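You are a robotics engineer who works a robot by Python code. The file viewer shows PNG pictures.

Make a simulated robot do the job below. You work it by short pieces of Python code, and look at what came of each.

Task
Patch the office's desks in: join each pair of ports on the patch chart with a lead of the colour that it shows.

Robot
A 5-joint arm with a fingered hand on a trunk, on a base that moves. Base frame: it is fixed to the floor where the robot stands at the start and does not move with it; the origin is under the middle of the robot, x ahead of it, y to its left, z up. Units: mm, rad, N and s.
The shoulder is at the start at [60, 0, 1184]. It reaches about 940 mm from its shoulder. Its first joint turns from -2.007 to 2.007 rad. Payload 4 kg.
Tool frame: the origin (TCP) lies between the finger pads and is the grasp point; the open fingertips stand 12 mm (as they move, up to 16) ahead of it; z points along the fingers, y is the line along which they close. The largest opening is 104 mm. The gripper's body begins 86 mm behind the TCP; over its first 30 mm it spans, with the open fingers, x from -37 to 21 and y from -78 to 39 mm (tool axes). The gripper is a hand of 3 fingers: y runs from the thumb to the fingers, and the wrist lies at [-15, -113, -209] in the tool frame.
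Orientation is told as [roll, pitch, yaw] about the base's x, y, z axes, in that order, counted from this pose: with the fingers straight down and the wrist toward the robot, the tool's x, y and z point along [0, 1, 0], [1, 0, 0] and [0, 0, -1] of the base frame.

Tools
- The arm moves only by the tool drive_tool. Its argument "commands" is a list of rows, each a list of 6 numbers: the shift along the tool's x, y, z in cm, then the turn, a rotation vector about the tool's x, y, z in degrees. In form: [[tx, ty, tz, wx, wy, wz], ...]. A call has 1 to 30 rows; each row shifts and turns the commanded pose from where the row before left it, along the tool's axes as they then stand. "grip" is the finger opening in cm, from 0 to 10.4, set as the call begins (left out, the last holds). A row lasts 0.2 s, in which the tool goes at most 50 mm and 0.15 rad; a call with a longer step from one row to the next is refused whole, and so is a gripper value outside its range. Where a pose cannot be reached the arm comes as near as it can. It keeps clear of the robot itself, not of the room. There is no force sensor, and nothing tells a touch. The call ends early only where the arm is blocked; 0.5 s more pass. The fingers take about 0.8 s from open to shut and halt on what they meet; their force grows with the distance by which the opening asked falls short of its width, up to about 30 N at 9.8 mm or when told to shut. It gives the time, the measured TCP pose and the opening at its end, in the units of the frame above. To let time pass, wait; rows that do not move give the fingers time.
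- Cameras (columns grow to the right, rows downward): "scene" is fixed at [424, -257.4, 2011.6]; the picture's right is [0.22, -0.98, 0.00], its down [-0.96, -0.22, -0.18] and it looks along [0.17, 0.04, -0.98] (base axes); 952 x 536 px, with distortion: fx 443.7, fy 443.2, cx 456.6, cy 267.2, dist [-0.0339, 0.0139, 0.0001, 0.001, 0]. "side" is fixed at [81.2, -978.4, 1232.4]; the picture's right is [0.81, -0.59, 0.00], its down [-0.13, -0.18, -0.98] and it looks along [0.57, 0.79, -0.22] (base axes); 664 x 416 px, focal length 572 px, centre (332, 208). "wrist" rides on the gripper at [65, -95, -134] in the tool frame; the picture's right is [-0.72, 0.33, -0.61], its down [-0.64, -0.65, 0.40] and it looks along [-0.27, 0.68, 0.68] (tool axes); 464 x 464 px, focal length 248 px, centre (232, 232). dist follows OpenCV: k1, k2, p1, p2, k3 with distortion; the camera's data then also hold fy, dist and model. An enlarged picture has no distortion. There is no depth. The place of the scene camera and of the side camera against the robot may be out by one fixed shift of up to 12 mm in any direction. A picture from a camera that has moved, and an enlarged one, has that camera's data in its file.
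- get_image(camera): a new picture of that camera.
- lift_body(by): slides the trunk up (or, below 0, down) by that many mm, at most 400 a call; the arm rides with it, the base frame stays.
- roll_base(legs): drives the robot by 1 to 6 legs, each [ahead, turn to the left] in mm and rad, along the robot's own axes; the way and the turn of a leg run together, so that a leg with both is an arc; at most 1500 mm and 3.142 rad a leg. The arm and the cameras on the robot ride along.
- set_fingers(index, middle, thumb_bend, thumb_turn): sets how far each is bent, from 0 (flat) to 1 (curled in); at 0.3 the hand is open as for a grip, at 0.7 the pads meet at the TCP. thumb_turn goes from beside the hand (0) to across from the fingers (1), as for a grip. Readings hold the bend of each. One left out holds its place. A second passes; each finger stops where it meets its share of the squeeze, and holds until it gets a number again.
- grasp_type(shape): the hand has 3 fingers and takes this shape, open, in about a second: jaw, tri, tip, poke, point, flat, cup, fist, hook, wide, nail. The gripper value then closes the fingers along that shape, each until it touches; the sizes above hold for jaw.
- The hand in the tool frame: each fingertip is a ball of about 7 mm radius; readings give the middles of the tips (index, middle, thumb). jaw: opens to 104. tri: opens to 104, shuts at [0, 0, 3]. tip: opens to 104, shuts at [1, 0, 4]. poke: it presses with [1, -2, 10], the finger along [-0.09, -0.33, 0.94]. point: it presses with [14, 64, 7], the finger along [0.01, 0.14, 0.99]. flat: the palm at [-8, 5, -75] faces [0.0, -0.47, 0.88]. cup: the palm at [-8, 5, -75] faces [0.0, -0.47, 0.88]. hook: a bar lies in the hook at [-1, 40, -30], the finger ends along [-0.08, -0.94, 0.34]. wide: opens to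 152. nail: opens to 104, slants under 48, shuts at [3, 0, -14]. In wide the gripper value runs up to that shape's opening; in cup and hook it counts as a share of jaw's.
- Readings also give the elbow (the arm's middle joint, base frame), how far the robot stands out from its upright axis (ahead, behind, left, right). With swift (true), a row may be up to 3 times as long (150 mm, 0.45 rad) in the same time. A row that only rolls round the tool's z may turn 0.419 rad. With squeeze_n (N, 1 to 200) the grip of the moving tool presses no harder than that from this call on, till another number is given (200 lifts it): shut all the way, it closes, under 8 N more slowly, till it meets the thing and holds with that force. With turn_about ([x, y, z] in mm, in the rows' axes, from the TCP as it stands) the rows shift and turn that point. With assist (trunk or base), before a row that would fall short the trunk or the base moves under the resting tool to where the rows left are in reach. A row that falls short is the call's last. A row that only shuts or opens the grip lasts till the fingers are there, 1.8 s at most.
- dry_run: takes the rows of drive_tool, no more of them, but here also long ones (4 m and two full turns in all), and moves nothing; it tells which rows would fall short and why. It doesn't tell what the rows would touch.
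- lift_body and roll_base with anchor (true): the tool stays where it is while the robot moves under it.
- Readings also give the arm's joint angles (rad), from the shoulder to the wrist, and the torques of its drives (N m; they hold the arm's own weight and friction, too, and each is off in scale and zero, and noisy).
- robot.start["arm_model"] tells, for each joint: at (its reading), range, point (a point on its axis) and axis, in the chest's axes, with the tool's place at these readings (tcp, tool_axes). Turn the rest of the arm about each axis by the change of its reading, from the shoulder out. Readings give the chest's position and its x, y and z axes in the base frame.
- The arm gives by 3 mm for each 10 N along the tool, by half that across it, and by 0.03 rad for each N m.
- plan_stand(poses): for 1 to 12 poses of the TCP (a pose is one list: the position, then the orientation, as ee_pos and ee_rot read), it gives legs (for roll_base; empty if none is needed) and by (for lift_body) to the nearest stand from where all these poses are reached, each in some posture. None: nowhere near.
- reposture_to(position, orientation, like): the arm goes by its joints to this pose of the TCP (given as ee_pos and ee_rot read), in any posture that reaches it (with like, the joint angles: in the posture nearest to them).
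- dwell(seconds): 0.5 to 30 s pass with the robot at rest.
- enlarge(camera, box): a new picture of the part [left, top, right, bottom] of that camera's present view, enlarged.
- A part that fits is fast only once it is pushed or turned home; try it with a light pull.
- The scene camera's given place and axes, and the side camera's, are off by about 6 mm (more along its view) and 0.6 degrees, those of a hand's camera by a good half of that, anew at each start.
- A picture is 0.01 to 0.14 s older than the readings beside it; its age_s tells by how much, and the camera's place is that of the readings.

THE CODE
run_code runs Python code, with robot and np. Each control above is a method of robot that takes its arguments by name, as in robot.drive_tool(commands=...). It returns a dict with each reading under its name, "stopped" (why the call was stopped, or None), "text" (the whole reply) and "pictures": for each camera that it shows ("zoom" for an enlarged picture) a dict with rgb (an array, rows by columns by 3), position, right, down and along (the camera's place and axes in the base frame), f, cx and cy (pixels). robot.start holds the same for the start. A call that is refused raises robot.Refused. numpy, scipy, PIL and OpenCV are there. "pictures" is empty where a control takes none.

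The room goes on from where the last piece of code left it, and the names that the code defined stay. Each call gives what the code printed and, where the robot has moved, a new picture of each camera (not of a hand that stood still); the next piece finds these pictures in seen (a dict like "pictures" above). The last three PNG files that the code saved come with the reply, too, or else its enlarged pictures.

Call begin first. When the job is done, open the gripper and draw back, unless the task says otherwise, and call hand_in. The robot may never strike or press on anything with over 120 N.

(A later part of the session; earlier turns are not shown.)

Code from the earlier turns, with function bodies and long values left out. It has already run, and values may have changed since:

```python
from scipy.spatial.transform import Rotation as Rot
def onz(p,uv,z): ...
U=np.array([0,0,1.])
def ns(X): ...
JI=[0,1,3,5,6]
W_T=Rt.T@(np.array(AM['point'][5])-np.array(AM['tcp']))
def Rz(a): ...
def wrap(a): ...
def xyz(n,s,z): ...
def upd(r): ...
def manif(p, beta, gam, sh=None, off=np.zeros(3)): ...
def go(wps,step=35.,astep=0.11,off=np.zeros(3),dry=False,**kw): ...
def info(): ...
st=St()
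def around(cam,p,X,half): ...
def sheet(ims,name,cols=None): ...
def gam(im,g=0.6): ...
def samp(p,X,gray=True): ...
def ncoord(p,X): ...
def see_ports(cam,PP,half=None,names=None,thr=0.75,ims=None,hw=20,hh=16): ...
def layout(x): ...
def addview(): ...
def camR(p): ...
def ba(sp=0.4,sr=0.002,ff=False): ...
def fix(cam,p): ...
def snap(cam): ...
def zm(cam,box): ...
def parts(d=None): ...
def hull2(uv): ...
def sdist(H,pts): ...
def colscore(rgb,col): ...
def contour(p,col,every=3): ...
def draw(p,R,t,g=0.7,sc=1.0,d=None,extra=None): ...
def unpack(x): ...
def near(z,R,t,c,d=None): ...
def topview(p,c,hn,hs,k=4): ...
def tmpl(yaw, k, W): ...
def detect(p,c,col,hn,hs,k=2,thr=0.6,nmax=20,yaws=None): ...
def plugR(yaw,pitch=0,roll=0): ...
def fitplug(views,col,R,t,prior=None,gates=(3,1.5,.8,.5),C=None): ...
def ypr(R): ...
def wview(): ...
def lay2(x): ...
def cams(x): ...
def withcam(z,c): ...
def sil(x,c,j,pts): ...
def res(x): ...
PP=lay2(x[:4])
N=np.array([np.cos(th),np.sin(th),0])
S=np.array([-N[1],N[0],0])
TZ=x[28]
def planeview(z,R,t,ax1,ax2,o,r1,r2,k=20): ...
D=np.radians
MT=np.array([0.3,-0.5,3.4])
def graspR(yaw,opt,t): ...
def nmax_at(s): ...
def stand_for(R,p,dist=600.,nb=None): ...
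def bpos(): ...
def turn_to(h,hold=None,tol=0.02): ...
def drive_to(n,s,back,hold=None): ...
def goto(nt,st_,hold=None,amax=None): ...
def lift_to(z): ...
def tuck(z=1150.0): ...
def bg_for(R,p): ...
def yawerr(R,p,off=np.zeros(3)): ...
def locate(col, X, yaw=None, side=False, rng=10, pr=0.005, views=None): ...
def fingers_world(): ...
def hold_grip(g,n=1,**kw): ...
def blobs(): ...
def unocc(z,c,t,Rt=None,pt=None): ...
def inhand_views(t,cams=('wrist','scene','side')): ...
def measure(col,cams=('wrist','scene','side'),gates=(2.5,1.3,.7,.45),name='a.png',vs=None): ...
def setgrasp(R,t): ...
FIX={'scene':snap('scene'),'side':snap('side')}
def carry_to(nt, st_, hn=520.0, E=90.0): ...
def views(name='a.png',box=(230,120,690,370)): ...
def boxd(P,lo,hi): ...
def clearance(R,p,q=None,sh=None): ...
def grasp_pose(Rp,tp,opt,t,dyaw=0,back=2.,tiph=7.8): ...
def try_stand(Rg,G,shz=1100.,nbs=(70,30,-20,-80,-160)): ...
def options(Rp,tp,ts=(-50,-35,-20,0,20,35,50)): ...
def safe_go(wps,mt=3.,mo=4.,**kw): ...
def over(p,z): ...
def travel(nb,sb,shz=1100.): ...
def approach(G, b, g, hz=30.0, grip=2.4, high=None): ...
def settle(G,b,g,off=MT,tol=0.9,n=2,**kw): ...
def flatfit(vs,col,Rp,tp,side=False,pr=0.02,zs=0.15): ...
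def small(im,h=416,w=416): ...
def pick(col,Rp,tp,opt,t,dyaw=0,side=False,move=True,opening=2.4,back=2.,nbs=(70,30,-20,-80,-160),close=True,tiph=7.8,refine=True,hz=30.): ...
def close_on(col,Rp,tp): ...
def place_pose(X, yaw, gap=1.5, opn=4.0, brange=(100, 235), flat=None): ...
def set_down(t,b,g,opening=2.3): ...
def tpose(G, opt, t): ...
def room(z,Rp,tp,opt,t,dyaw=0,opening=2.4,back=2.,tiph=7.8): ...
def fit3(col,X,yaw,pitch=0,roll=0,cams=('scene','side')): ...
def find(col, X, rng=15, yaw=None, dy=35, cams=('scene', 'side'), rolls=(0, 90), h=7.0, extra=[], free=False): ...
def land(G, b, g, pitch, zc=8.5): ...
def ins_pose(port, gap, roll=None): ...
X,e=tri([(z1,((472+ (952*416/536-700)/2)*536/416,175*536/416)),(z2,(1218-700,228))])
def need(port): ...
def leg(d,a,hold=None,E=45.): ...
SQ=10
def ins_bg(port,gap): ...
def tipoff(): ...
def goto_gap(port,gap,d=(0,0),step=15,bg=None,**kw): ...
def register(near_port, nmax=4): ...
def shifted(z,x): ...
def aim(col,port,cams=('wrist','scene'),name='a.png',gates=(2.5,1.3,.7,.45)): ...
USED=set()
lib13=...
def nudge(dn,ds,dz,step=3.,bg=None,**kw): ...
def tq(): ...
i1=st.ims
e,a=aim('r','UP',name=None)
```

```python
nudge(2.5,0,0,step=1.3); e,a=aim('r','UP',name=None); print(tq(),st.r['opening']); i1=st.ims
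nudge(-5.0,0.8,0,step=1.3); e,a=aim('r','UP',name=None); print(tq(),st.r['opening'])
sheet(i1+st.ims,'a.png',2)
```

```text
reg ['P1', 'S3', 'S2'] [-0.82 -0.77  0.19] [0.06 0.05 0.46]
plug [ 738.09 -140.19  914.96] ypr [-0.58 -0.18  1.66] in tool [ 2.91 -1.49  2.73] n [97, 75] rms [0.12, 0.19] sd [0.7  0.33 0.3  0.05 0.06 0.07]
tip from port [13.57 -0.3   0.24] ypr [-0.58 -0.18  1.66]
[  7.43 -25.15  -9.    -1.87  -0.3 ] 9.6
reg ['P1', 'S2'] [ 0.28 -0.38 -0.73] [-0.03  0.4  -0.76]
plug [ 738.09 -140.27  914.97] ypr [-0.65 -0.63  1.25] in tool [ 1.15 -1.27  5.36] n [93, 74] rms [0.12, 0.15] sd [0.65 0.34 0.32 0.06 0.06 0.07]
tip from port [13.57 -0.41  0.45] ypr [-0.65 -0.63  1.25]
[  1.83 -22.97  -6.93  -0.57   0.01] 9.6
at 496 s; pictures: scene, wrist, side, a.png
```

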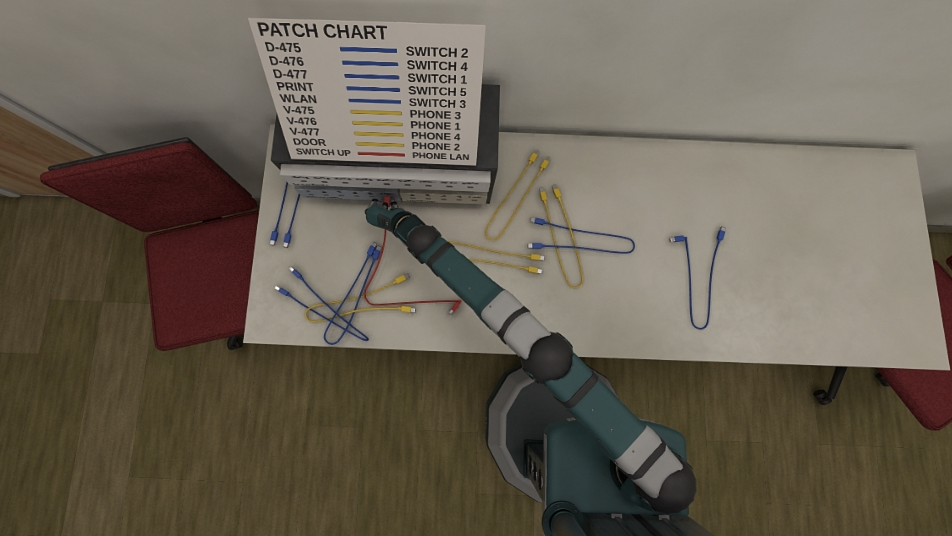

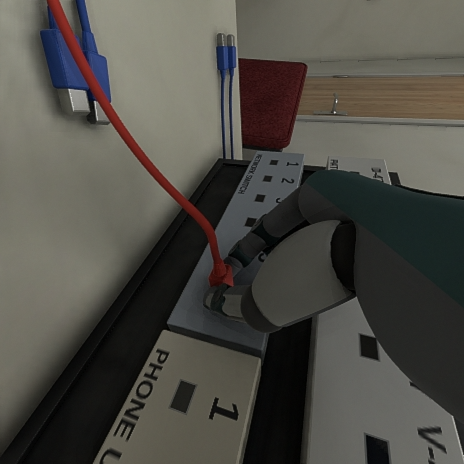

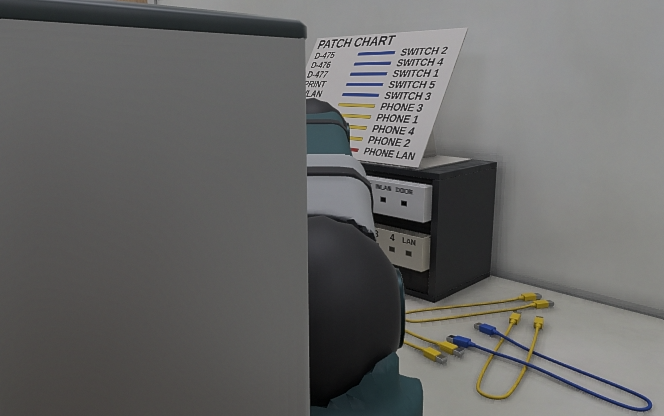

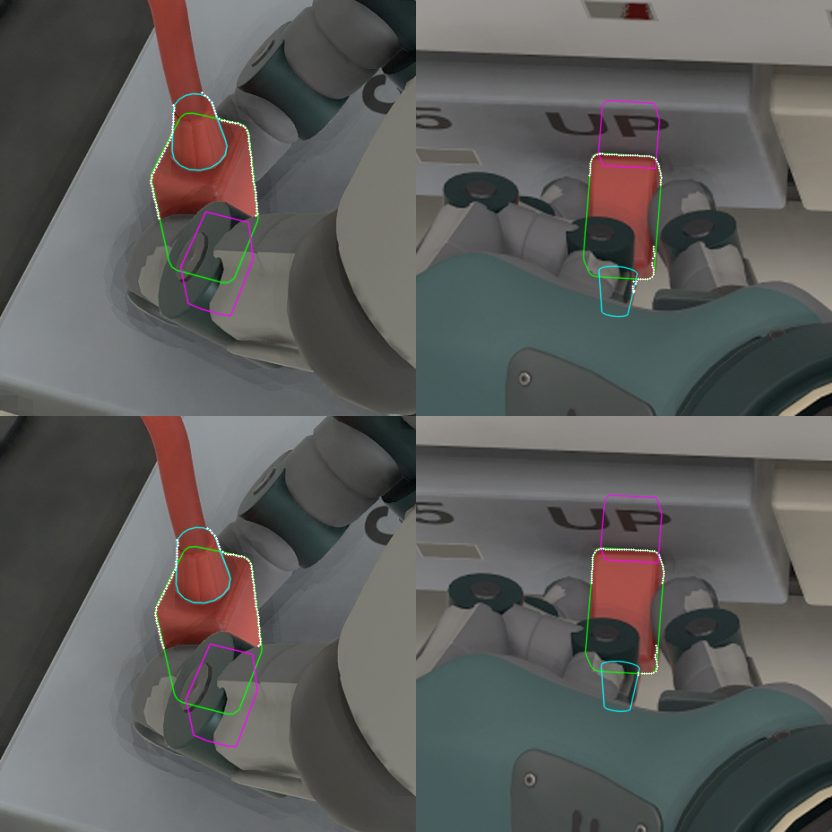

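```python
nudge(-3.0,0.5,0,step=1.5); e,a=aim('r','UP',name=None); print(tq())
nudge(1.5,0,0,step=1.5); hold_grip(2.3,2); print(tq())
def retreat():
    z=st.R[:,2]; d=(U*0.8-N*0.6); go([(st.p+d*20,None,None)],step=7); go([(st.p+U*45-N*45-S*20,None,None)],step=20)
retreat(); st.holding=False; USED.add('UP')
def seated(col,port,cams=('scene','wrist')):
    t=PP[port]-N*12.4; vs=[around(c,FIX[c] if c!='wrist' else snap(c),t,20 if c!='wrist' else 35) for c in cams]
    R,t2,CS,cov=fitplug(vs,col,plugR(0),t,gates=(2,1,.5),prior=lambda R,tt:np.r_[Rot.from_matrix(plugR(0).T@R).as_rotvec()/0.05,(tt-t)@S/0.5,(tt-t)[2]/0.25,(tt-t)@N/5])
    print(port,'depth %.1f'%((t2-PP[port])@N+26),ns(t2-PP[port])[1:],ypr(R),[len(c) for c in CS]); return [small(draw(v,R,t2)) for v in vs]
sheet(seated('r','UP'),'a.png')
```

```text
reg ['P1', 'S2'] [-0.24 -0.99 -0.25] [-0.99  0.03 -0.03]
plug [ 738.07 -140.26  914.84] ypr [-0.59 -1.15  0.55] in tool [ 1.14 -1.54  5.11] n [93, 75] rms [0.14, 0.15] sd [0.66 0.34 0.3  0.06 0.06 0.07]
tip from port [13.54 -0.38  0.55] ypr [-0.59 -1.15  0.55]
[ -2.46 -22.82  -6.05  -0.34   0.21]
[ -0.18 -23.91  -7.06  -0.83   0.06]
UP depth 12.6 [-0.2   0.48] [ 0.14 -0.79 -1.31] [172, 159]
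at 500 s; pictures: scene, wrist, side, a.png
```

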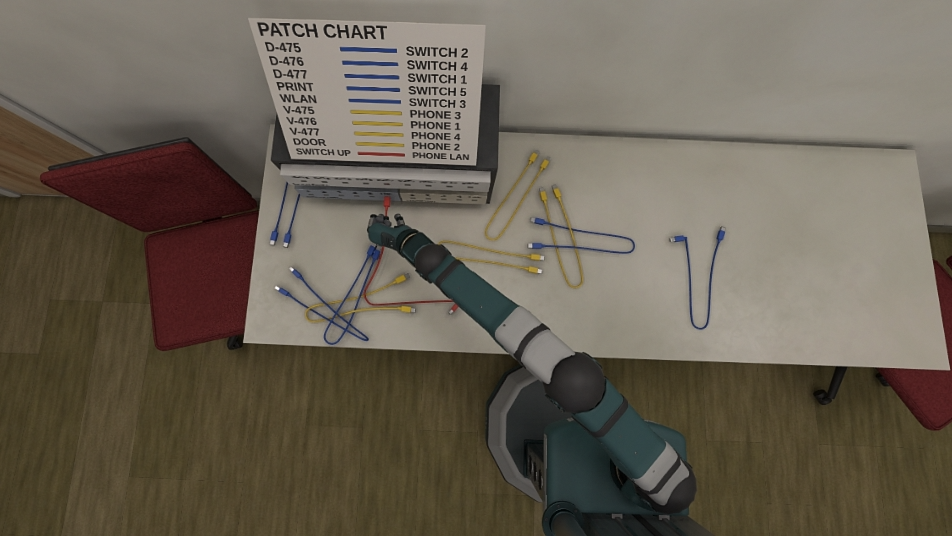

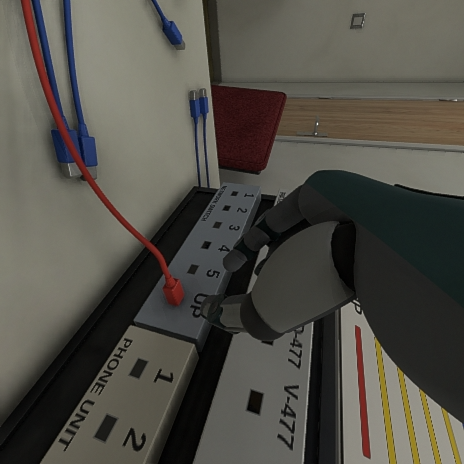

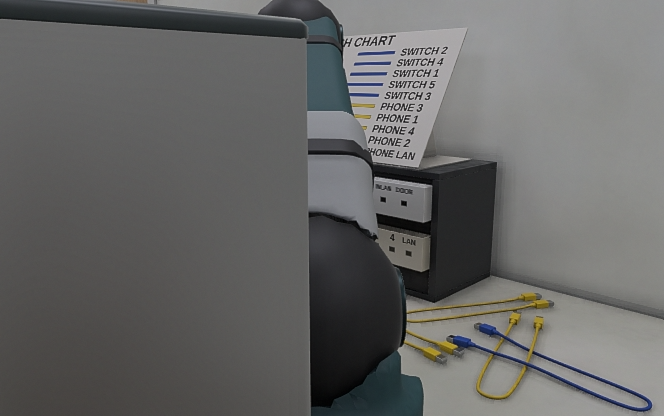

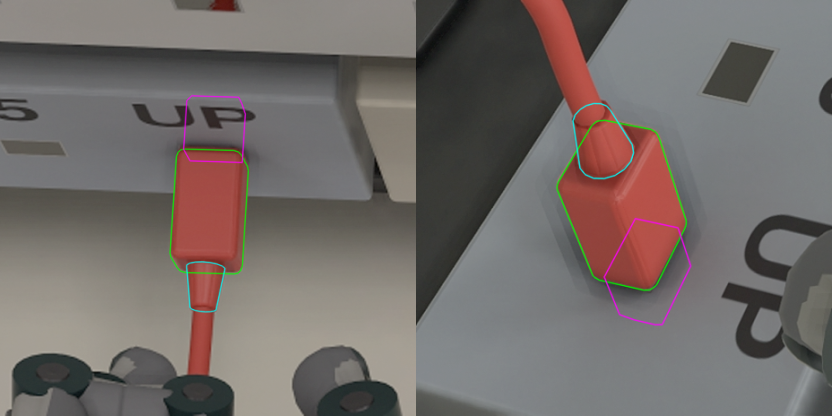

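```python
def edge_depth(col,port,z=None):
    # depth of the plug from its front edge, seen from above
    c=PP[port]+U*5.4; z=z or around('scene',FIX['scene'],PP[port]-N*12,20); a=np.arange(-16,6,0.1); b=np.arange(-4,4.1,0.5)
    im=samp(z,c+a[None,:,None]*N+b[:,None,None]*S); pr=colscore(im,col).mean(0); top=np.median(pr[:60]); i=np.argmax(pr<0.5*top)
    return a[i],im
e1,i1=edge_depth('r','UP',st.vs[1]); e2,i2=edge_depth('r','UP'); print(e1,e2)
tuck(); views()
```

```text
0.09999999999994458 0.09999999999994458
at 507 s; pictures: scene, wrist, side, a.png
```

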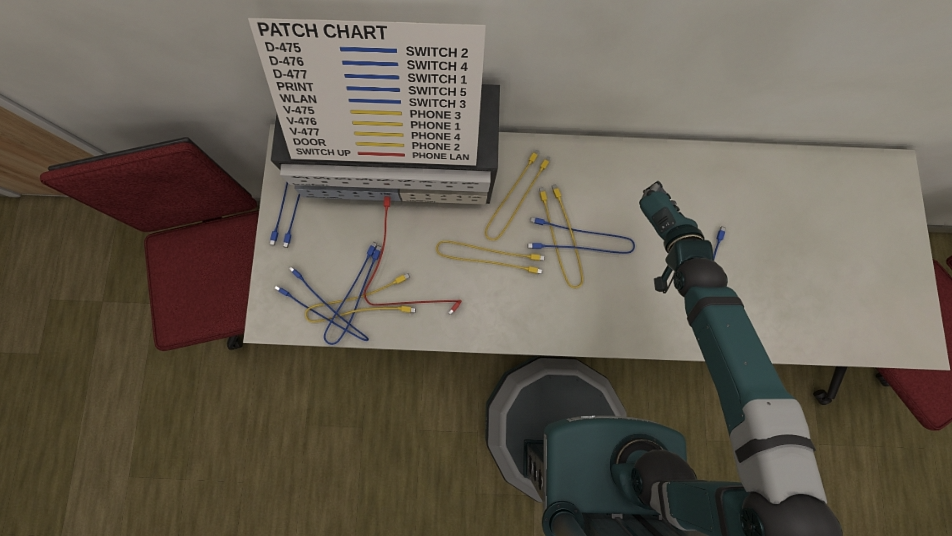

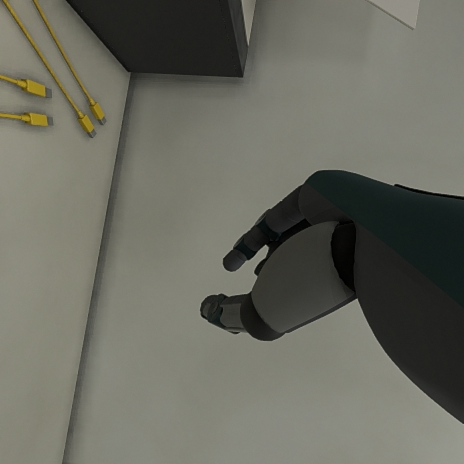

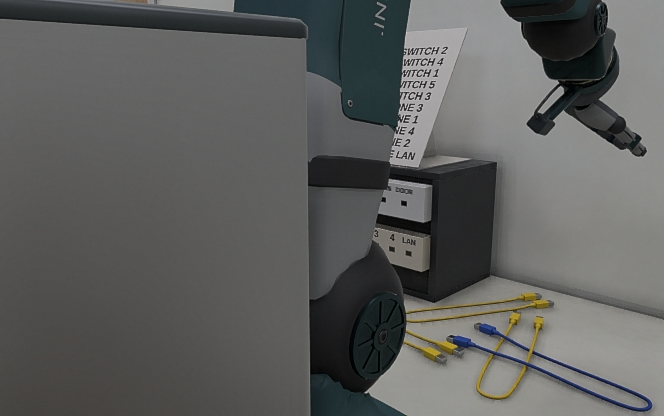

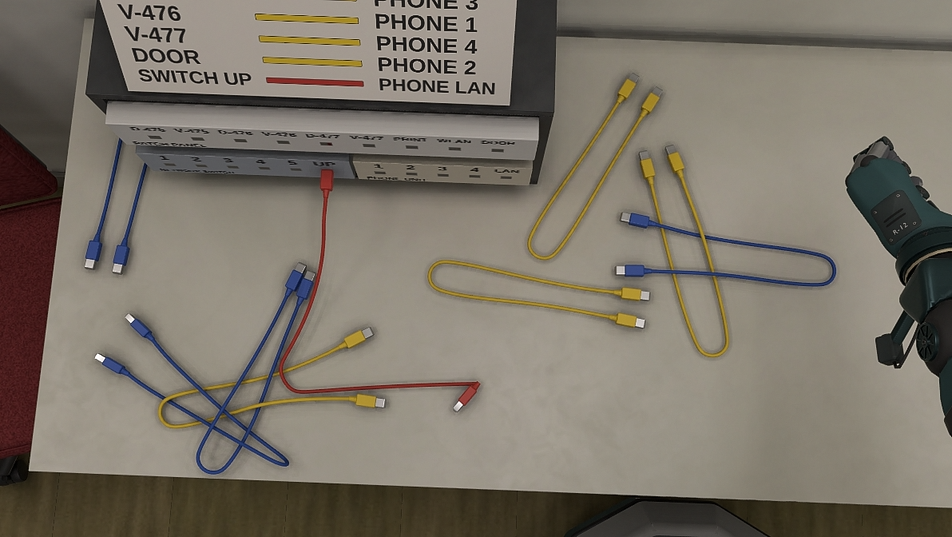

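```python
lib14=r'''
TI=52.
def port_stand(port):
    R=graspR(D(1.0),2,D(TI)); nb,sb,k=stand_for(R,PP[port]-15*N-R@MT,nb=70); return nb,sb
def t_for(Rp,tp,opt,back=2.):
    # tilt at which the pinch line is square to the plug from the present stand
    ts=np.arange(-56,57,1.); G=grasp_pose(Rp,tp,opt,0,0,back)[1]; y0=ypr(Rp)[0]
    es=np.array([np.degrees(wrap(D(tpose(G,opt,t)[2]-y0))) for t in ts]); i=np.argmin(abs(es)); return ts[i],es[i]
def pivot(G,t0,t1=None,opt=2,press=1.0):
    t1=TI if t1 is None else t1; M=st.p+st.R@MT; n=max(2,int(abs(t1-t0)/10)+1); wps=[]
    for u in np.linspace(0,1,n+1)[1:]:
        X=over(M+u*(G-M),TZ+8.6); b,g,y=tpose(X,opt,t0+u*(t1-t0)); wps.append((X,b,g))
    safe_go(wps,off=MT,step=10,astep=0.06,mt=0); e=(st.p+st.R@MT)[2]-TZ
    go([(over(G,TZ+7.8-press),b,g)],off=MT,step=2)
    Rp=plugR(D(y)); setgrasp(Rp,over(st.p+st.R@MT+2*Rp[:,0],TZ+5.9)); return y
def fix_stand(port,want=1.0):
    Rh,t,Rp=ins_pose(port,0); Rh=Rz(D(want))@Rh; nb,sb,k=stand_for(Rh,t-Rh@st.gt,nb=70)
    kk=stand_for(Rh,t+15*N-Rh@st.gt,nb=70)[2]
    while kk>678:
        want-=0.5; Rh=Rz(D(-0.5))@Rh; nb,sb,k=stand_for(Rh,t-Rh@st.gt,nb=70); kk=stand_for(Rh,t+15*N-Rh@st.gt,nb=70)[2]
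    b,g=ins_bg(port,0); R,_,_=manif(t,b,g,off=st.gt); y=ypr(R@st.gR)[0]
    print('yaw at port from here %.1f, best %.1f, stand s %.0f'%(y,want,sb))
    if want<-4: raise RuntimeError('grip too skew')
    far=np.linalg.norm((t+15*N-R@st.gt+R@W_T-st.sh)[:2])
    if abs(y-want)>1.6 or far>682: goto(nb,sb,hold=st.p.copy(),amax=D(50)); return True
def line_up(col,port):
    goto_gap(port,50,d=(0,0),step=20); goto_gap(port,12); e,a=aim(col,port,name=None)
    b,g=ins_bg(port,0); R,_,_=manif(PP[port]-26*N,b,g,off=st.gt); y=ypr(R@st.gR)[0]
    if abs(y-1)>2.2:
        goto_gap(port,70)
        fix_stand(port); goto_gap(port,12); e,a=aim(col,port,name=None)
    if max(abs(a[1]),abs(a[2]))>1.2: goto_gap(port,10); e,a=aim(col,port,name=None)
    for i in range(6):
        if e[0]>-3.2 and abs(e[1])<0.45 and abs(e[2])<0.6: break
        tgt=-4.5 if (e[0]<-7 or np.hypot(e[1],e[2])>1.5) else -2.0
        nudge(max(tgt-e[0],-1) if e[0]<tgt else 0,-e[1],-e[2],step=2.5); e,a=aim(col,port,name=None)
    else: sheet(st.ims,'a.png'); raise RuntimeError('not lined up')
    if abs(a[0])>4.5 or abs(a[1])>3.5 or abs(a[2])>3.5: sheet(st.ims,'a.png'); raise RuntimeError('angles')
    st.e=e; st.i0=st.ims
def push_home(col,port):
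    e=st.e; q0=tq()[0]
    nudge(4.5-e[0],-e[1]*0.7-0.2,-e[2]*0.7,step=1.5); e,a=aim(col,port,name=None); print(' J1',tq()[0]-q0)
    if e[0]<1.8 or abs(a[1])>7 or abs(e[1])>1.3 or abs(e[2])>1.6: sheet(st.i0+st.ims,'a.png',2); raise RuntimeError('did not enter')
    for i in range(6):
        c=ns(st.plug[1]-PP[port]); first=i==0
        nudge(min(5.5,15.6-e[0]),-0.8*(c[1]+0.2)-(1.0 if first else 0),-0.6*(c[2]-0.1),step=1.5,**(dict(grip=0,squeeze_n=16) if first else {})); d0=e[0]
        e,a=aim(col,port,name=None); f=tq()[0]-q0; ed=edge_depth(col,port,st.vs[1])[0]; print(' J1 %.1f edge %.1f'%(f,ed))
        if ed>-0.25 and e[0]>12.3: break
        if f>11 or (e[0]-d0<0.4 and f>8): sheet(st.i0+st.ims,'a.png',2); raise RuntimeError('stuck')
    else: raise RuntimeError('not home')
    nudge(0.8,0,0); f=tq()[0]-q0; nudge(-(f*0.8+1.8),0.8,0,step=1.5); print(' pull J1 %.1f edge %.1f'%(tq()[0]-q0,edge_depth(col,port)[0]))
    nudge(1.2,0,0); hold_grip(2.3,2,squeeze_n=SQ); retreat(); st.holding=False; USED.add(port)
    z=around('scene',FIX['scene'],PP[port]-N*12,20); print(port,'edge after release %.1f'%edge_depth(col,port,z)[0]); sheet(st.i0+[small(z)],'a.png')
def relay(col,X,yaw,lift=45.,**kw):
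    t,b,g=place_pose(X,D(yaw),**kw); c=st.p+st.R@st.gt
    safe_go([(over(c,TZ+lift+10),None,None),(over(t,max(t[2]+25,TZ+lift+10)),b,g)],off=st.gt,step=20,astep=0.08)
    measure(col,cams=('wrist',),name=None); t,b,g=place_pose(X,D(yaw),**kw); set_down(t,b,g); st.holding=False
def clear_view(dn=-60,ds=-130,z=1010):
    M=st.p+st.R@MT; go([(over(M,max(M[2],TZ+90)),None,None)],off=MT); X=over(M+dn*N+ds*S,z); v=(X-st.sh)*[1,1,0]
    if np.linalg.norm(v)<500: X=X+v/np.linalg.norm(v)*(500-np.linalg.norm(v))
    safe_go([(X,D(125),D(-45))],off=MT)
'''
exec(lib14); st.mcams=('wrist','scene')
Rr,tr=find('r',onz(FIX['scene'],(454,309),TZ+6),cams=('scene',)); ims=st.fims
travel(*port_stand('LAN')); t_,e_=t_for(Rr,tr,1); print(t_,e_); ims.append(room(st.fz,Rr,tr,1,t_)[0]); sheet(ims,'b.png')
pick('r',Rr,tr,1,t_,move=False)
X=xyz(490,-400,0); print(tpose(over(X,TZ+8),2,25)[2]); relay('r',X,tpose(over(X,TZ+8),2,25)[2]); clear_view()
Rr,tr=find('r',X+U*TZ,rng=25,cams=('scene','wrist')); sheet(st.pims+st.fims,'a.png')
```

```text
found r [ 480.57 -328.65  827.21] ypr [141.15   1.69  89.02] det 0.77 n [118] score 102
5.0 0.15760379624209692
room [0.4, 0.0, 0.24, 0.0]
yawerr 0.1 wrist refit [-0.02  0.93 -1.47] 1.8161853423949594 99
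at grasp err [-0.71  1.4   3.93]
Traceback (most recent call last):
  File "code59", line 66, in <module>
    pick('r',Rr,tr,1,t_,move=False)
    ~~~~^^^^^^^^^^^^^^^^^^^^^^^^^^^
RuntimeError: fingers held up
at 529 s; pictures: scene, wrist, side, b.png
```

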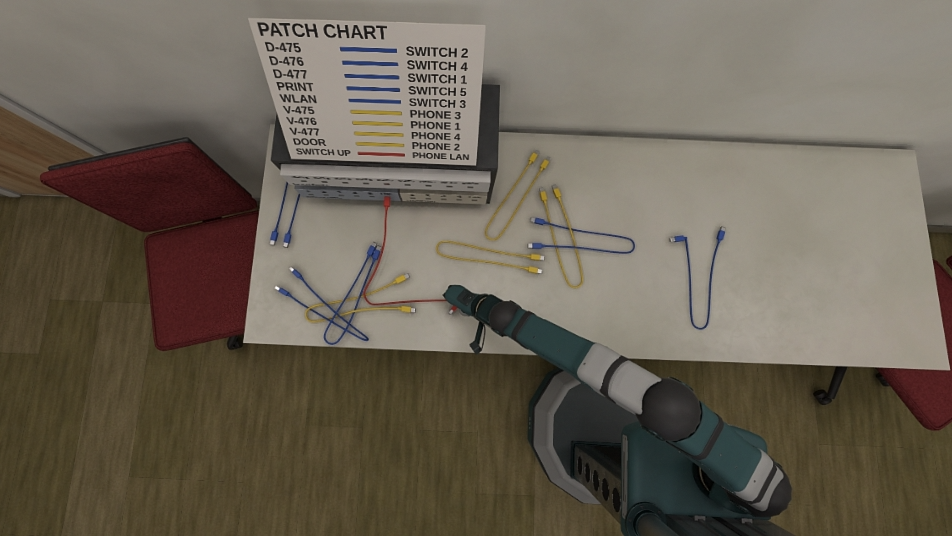

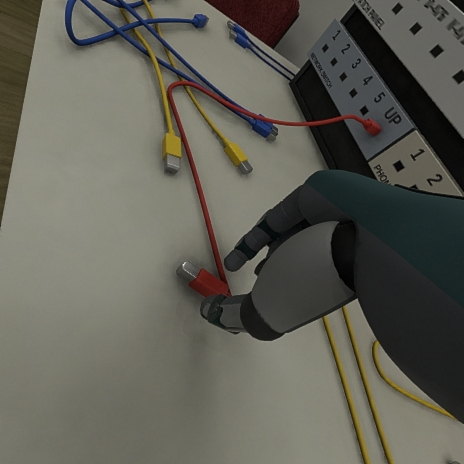

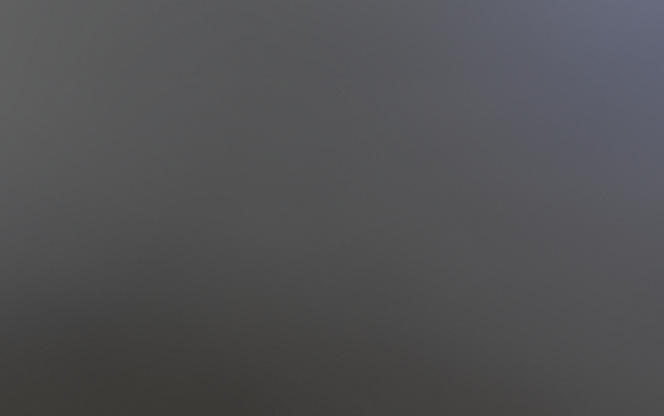

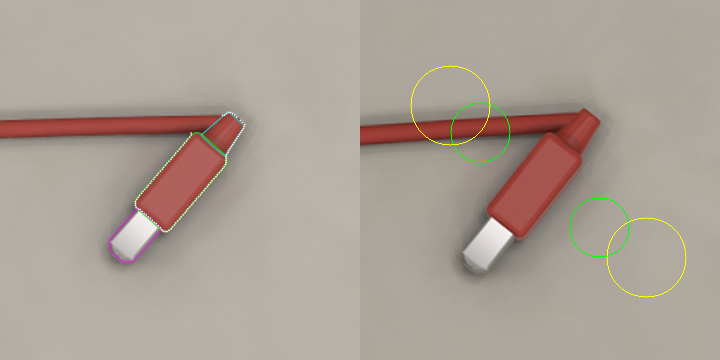

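```python
lib14+=r'''
def tip_over(Rp,tp,opt,t,finger='index',back=-3.,h=15.5,travel_=17.):
    Rg,G=grasp_pose(Rp,tp,opt,t,0,back); b,g=bg_for(Rg,G); approach(G,b,g,hz=35,grip=5.5)
    off=st.tips[0 if finger=='index' else 2].copy(); y=Rg[:,1]*(1 if finger=='index' else -1); A=over(G,TZ+h)+y*16.5
    go([(A+U*15,b,g)],off=off,step=15); go([(A,b,g)],off=off,step=5); settle(A,b,g,off=off,n=1)
    go([(A-y*travel_,b,g)],off=off,step=2.5); go([(A-y*(travel_-3)+U*30,b,g)],off=off,step=10)
'''
exec(lib14)
z=around('wrist',snap('wrist'),tr,45); Rr,tr,CS=flatfit([z],'r',Rr,tr,side=True); print(ns(tr),ypr(Rr),len(CS[0]))
tip_over(Rr,tr,1,t_); clear_view()
Rr,tr=find('r',tr,rng=25,cams=('scene','wrist')); sheet(st.fims,'a.png')
```

```text
[ 480.38 -328.55  827.28] [143.36   0.12  90.65] 109
found r [ 473.93 -338.75  828.45] ypr [167.39   0.52  90.12] det 0.75 n [132, 93] score 185
at 539 s; pictures: scene, wrist, side, a.png
```

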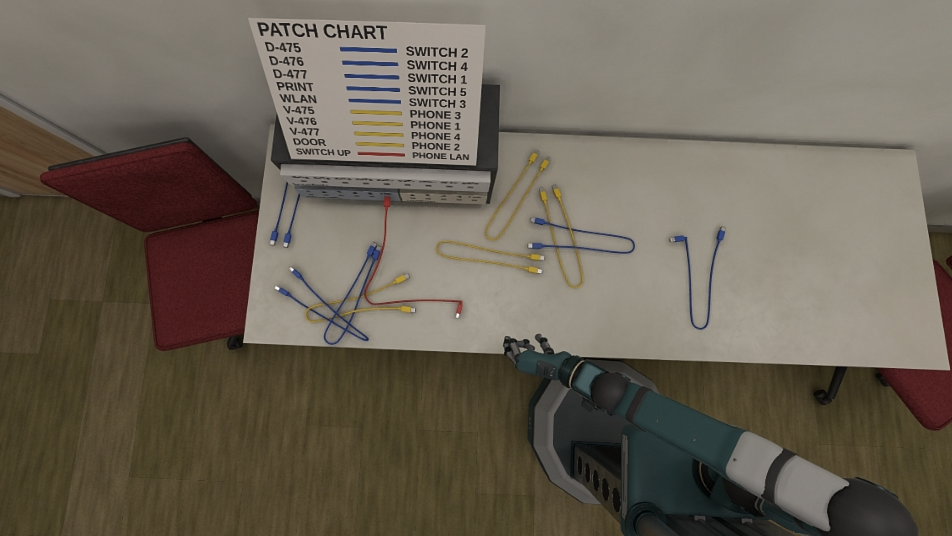

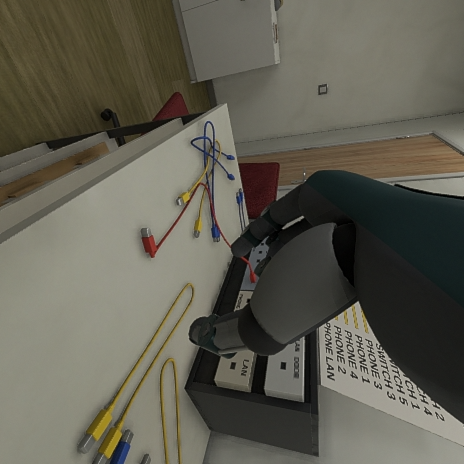

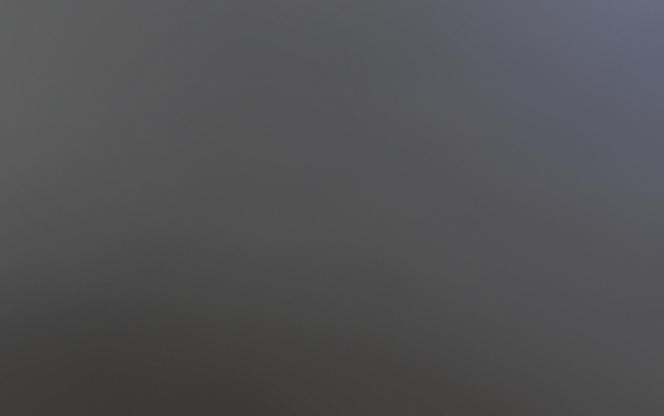

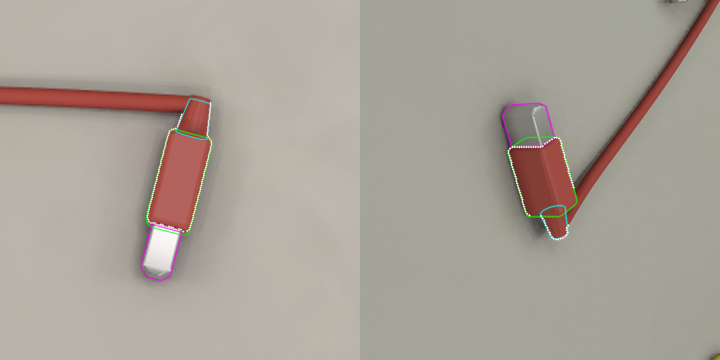

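```python
lib14+=r'''
def roll_over(Rp,tp,opt,t,finger='index',sgn=1,back=1.,h=20.0,travel_=17.):
    # sgn=1: draw toward the other finger
    Rg,G=grasp_pose(Rp,tp,opt,t,0,back); b,g=bg_for(Rg,G); approach(G,b,g,hz=45,grip=5.5)
    off=np.array([0.4,34.3,4.6]) if finger=='index' else np.array([0,-35.3,3.3]); print(st.tips[[0,2]])
    z=around('wrist',snap('wrist'),tp,45); st.pims=[small(draw(z,Rp,tp))]
    y=Rg[:,1]*(1 if finger=='index' else -1)*sgn; A=over(G,TZ+h)-y*2.6
    go([(A+U*12,b,g)],off=off,step=15); settle(A+U*12,b,g,off=off,n=1,tol=0.7); go([(A+U*4,b,g)],off=off,step=4); go([(A,b,g)],off=off,step=2); print('press err',ns(st.p+st.R@off-A))
    st.pims.append(small(around('wrist',snap('wrist'),tp,45)))
    go([(st.p-y*travel_*0.6,None,None),(st.p-y*travel_-U*1.5,None,None)],step=2.5); st.pims.append(small(around('wrist',snap('wrist'),tp,45)))
    go([(st.p+U*30,None,None)],step=10)
'''
exec(lib14); tr=over(tr,TZ+7.35)
t_,e_=t_for(Rr,tr,1); roll_over(Rr,tr,1,t_); clear_view(dn=0)
Rr,tr=find('r',tr,rng=25,cams=('scene','wrist')); sheet(st.pims+st.fims,'a.png',3)
```

```text
[[  0.1  33.3   3.8]
 [ -0.3 -35.8   2.8]]
press err [-1.35  0.59  2.58]
found r [ 472.77 -344.29  829.71] ypr [168.54   0.32  45.24] det 0.89 n [159, 102] score 231
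at 550 s; pictures: scene, wrist, side, a.png
```

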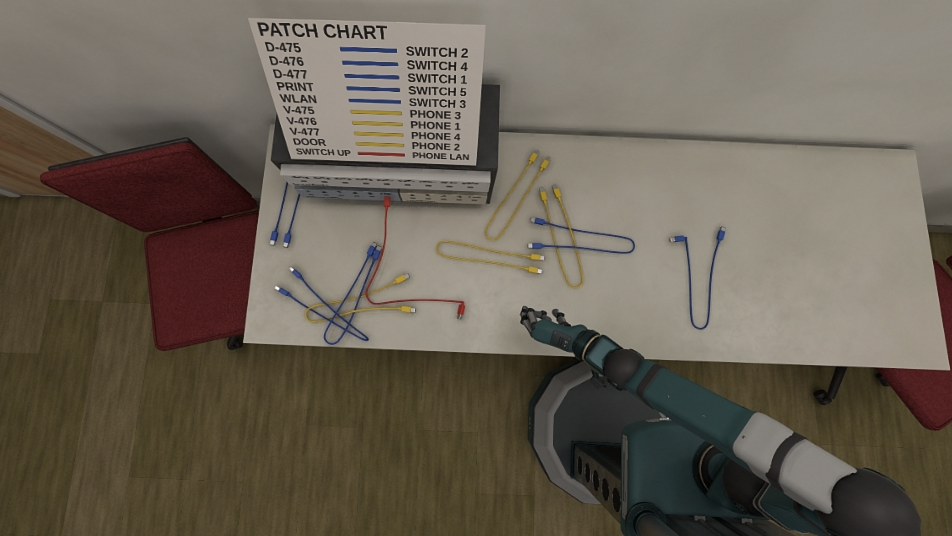

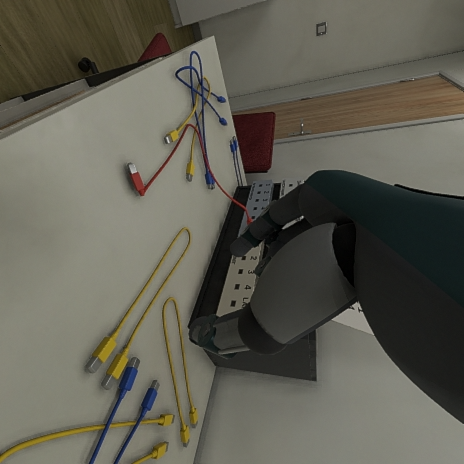

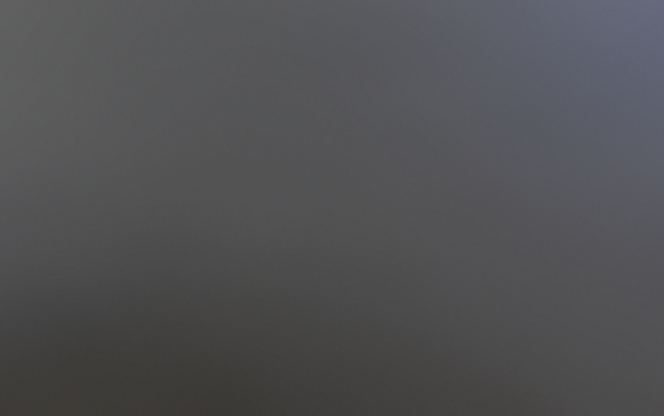

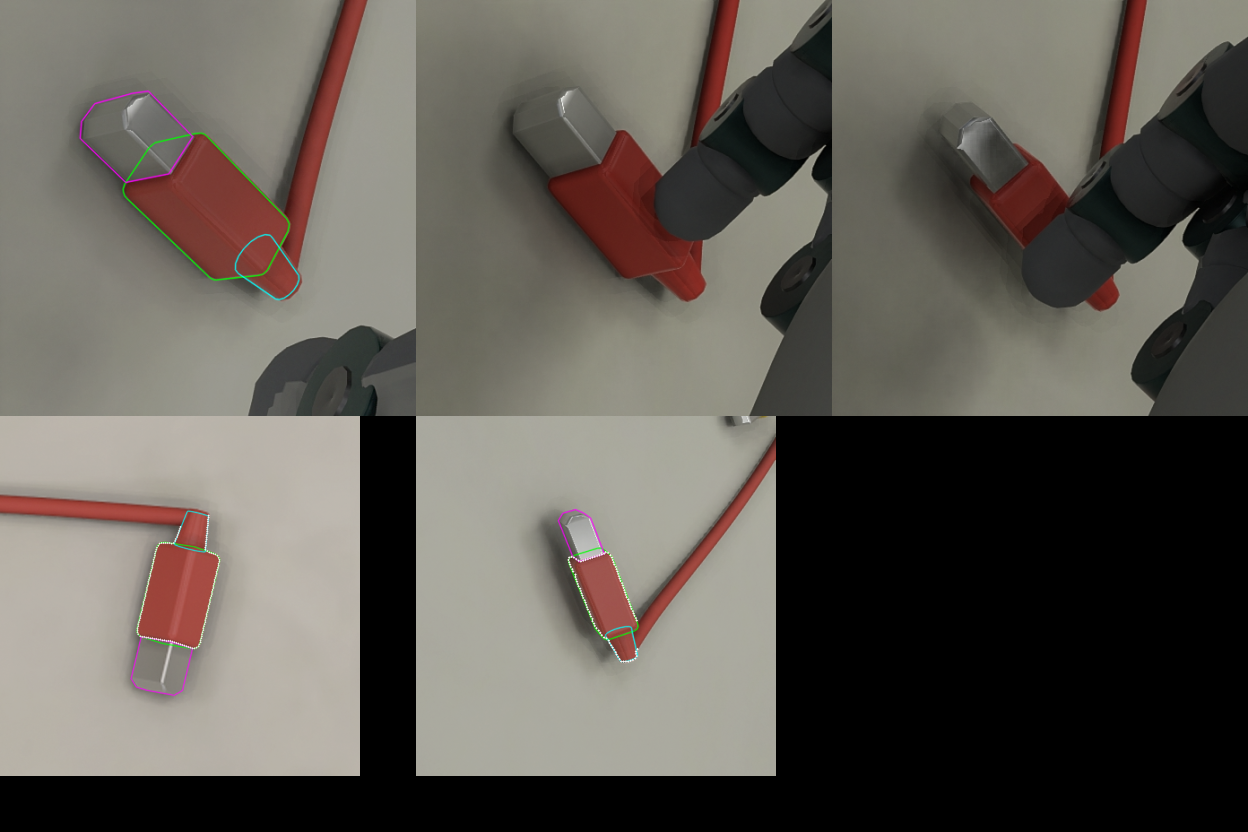

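```python
lib14+=r'''
def stroke(Rp,tp,opt,t,pts,finger='index',sgn=1,back=1.,grip=5.5):
    # fingertip path across the plug: pts are (way from the plug's middle, height of the tip's middle)
    Rg,G=grasp_pose(Rp,tp,opt,t,0,back); b,g=bg_for(Rg,G); approach(G,b,g,hz=45,grip=grip)
    off=np.array([0.4,grip*5+6.3,4.2]) if finger=='index' else np.array([0,-grip*5-8,3.]); y=-Rg[:,1]*(1 if finger=='index' else -1)*sgn
    W=[over(G,TZ+h)+y*w for w,h in pts]
    go([(W[0]+U*10,b,g)],off=off,step=15); settle(W[0]+U*10,b,g,off=off,n=1,tol=0.7); go([(X,b,g) for X in W],off=off,step=2.5)
    go([(st.p+U*30,None,None)],step=10)
'''
exec(lib14)
t_,e_=t_for(Rr,tr,1); stroke(Rr,tr,1,t_,[(-1,24),(4,23),(9,20.5),(12,18.5)]); clear_view(dn=0)
Rr,tr=find('r',tr,rng=25,cams=('scene','wrist')); sheet(st.fims,'a.png',3)
```

```text
found r [ 472.89 -348.39  827.07] ypr [175.12   0.17  -1.52] det 0.91 n [153, 106] score 218
at 562 s; pictures: scene, wrist, side, a.png
```

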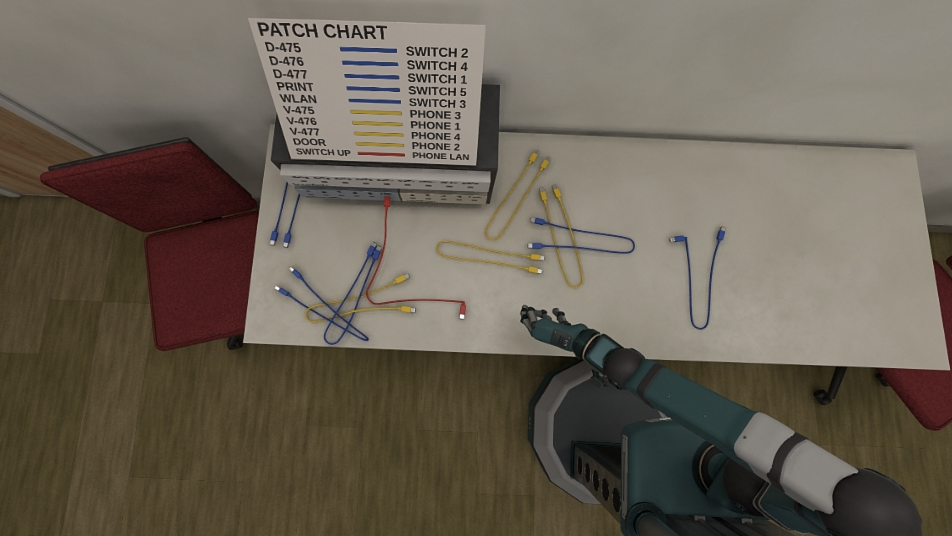

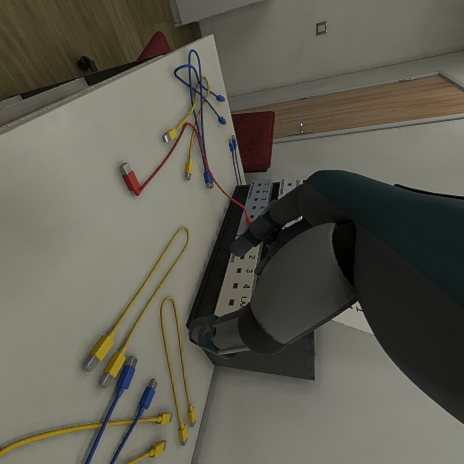

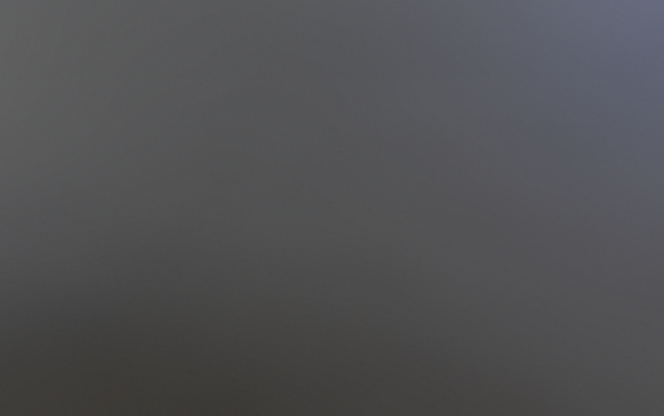

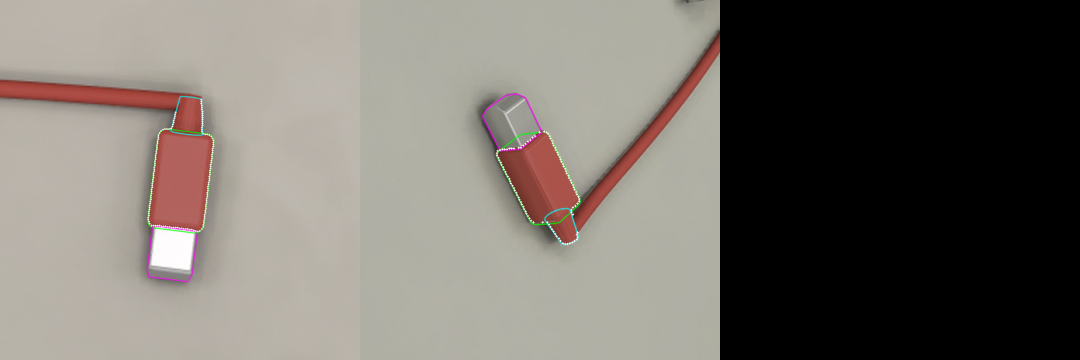

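```python
lib14+=r'''
PT=np.array([14.,63.,0.])
def shape(s):
    if st.r['shape']!=s: upd(robot.grasp_type(shape=s))
def point_to(X,b=D(148),g=0.):
    # stretched index to 30 mm over X
    M=st.p+st.R@MT
    if M[2]<TZ+80: go([(over(M,TZ+90),None,None)],off=MT)
    shape('point'); zt=max(TZ+140,min(M[2],1000))
    safe_go([(over(X,zt),b,g)],off=PT); safe_go([(X+U*30,b,g)],off=PT,step=20); settle(X+U*30,b,g,off=PT,n=1,tol=1.0)
def trace(W,b=D(148),g=0.,step=4.):
    point_to(W[0],b,g); go([(W[0]+U*5,b,g)],off=PT,step=8); go([(W[0],b,g)],off=PT,step=3); e=st.p+st.R@PT-W[0]; print('down err',ns(e))
    go([(X-e*[0,0,1]*(abs(e[2])<1.5),b,g) for X in W[1:]],off=PT,step=step); go([(st.p+U*35,None,None)],step=12)
def dirv(a): return np.cos(a)*N+np.sin(a)*S
def swing(Rp,tp,dyaw,h=8.7,**kw):
    y0=D(ypr(Rp)[0]); B=over(tp-22*dirv(y0),TZ+h); sg=np.sign(dyaw); o=D(25.5)*sg
    A=np.linspace(y0-o-sg*D(10),y0+D(dyaw)-o,int(abs(dyaw)/8)+3); W=[B+33.5*dirv(a) for a in A]+[B+34.5*dirv(A[-1]-sg*D(5))]
    trace(W,**kw); return B+22*dirv(y0+D(dyaw))
'''
exec(lib14)
X=swing(Rr,tr,170); print(st.tips); clear_view(dn=0)
Rr,tr=find('r',X,rng=25,cams=('scene','wrist')); sheet(st.fims,'a.png',3)
```

```text
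down err [ 1.35  1.77 -0.42]
[[ 13.   61.8  -0.2]
 [-10.2  -6.9 -58.2]
 [ 17.4  30.6 -26.6]]
found r [ 521.02 -358.38  825.25] ypr [-26.45   0.13  -0.8 ] det 0.94 n [142, 115] score 231
at 584 s; pictures: scene, wrist, side, a.png
```

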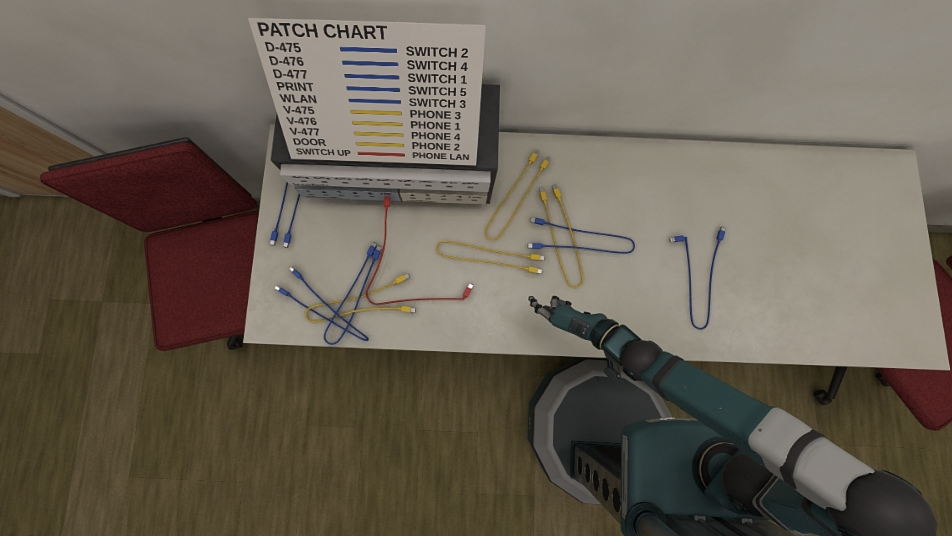

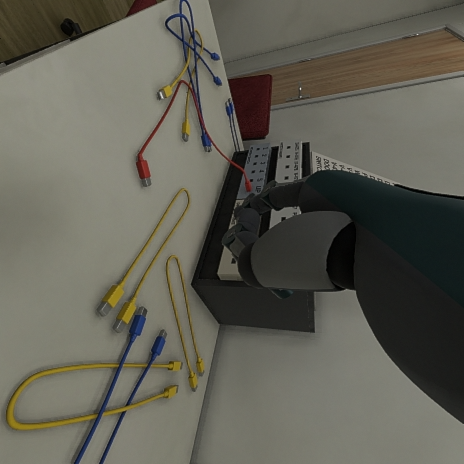

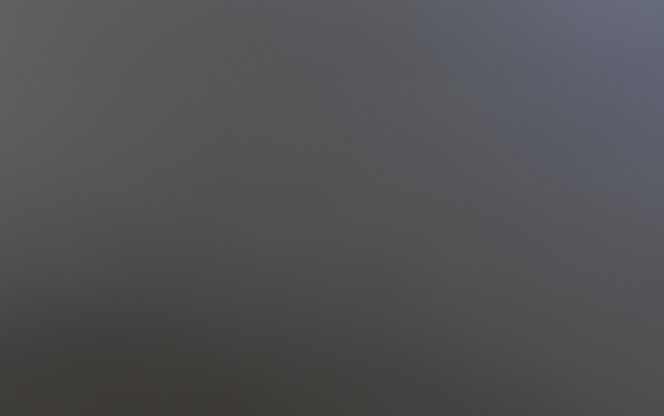

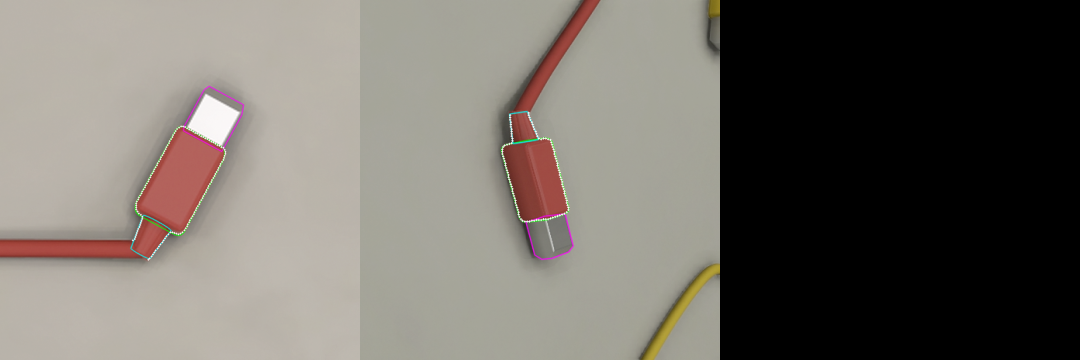

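```python
lib14+=r'''
def take(col,Rp,tp,port,Gp=None,maxroom=0.08,opening=2.4,back=2.,z=None,t=None):
    # thumb-right pinch from the present stand, then the tilt for insertion
    t_,e_=t_for(Rp,tp,2) if t is None else (t,0); print('t',t_,'left over',e_); assert abs(e_)<2.5
    t_=min(t_,TI+1); im,fr=room(z or st.fz,Rp,tp,2,t_,opening=opening,back=back)
    if max(fr[:2])>maxroom: sheet([im],'a.png'); raise RuntimeError('no room')
    M=st.p+st.R@MT
    if M[2]<TZ+80: go([(over(M,TZ+90),None,None)],off=MT)
    shape('tip'); pick(col,Rp,tp,2,t_,move=False,close=False,opening=opening,back=back)
    hold_grip(0,squeeze_n=SQ); setgrasp(Rp,tp); st.holding=True; print('opening',st.r['opening']); assert 6.5<st.r['opening']<16
    if t_<TI-3: pivot(st.p+st.R@MT if Gp is None else Gp,t_)
    go([(st.p+U*30,None,None)],step=8); assert st.r['opening']>5.5,'lost'
    measure(col,cams=('wrist','scene'),name=None,gates=(3,1.5,.8,.45)); sheet([small(im)]+st.pims+st.ims,'b.png'); need(port)
'''
exec(lib14)
take('r',Rr,tr,'LAN'); safe_go([(over(st.p,915),None,None)]); fix_stand('LAN'); line_up('r','LAN'); sheet(st.ims,'a.png')
```

```text
t 6.0 left over -0.4953177868773208
room [0.0, 0.0, 0.0, 0.0]
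yawerr -0.5 wrist refit [ 0.55 -0.21  0.68] -0.48571713270505157 131
at grasp err [0.31 0.94 2.58]
Traceback (most recent call last):
  File "code64", line 16, in <module>
    take('r',Rr,tr,'LAN'); safe_go([(over(st.p,915),None,None)]); fix_stand('LAN'); line_up('r','LAN'); sheet(st.ims,'a.png')
    ~~~~^^^^^^^^^^^^^^^^^
RuntimeError: fingers held up
at 591 s; pictures: scene, wrist, side, 749_zoom.png
```

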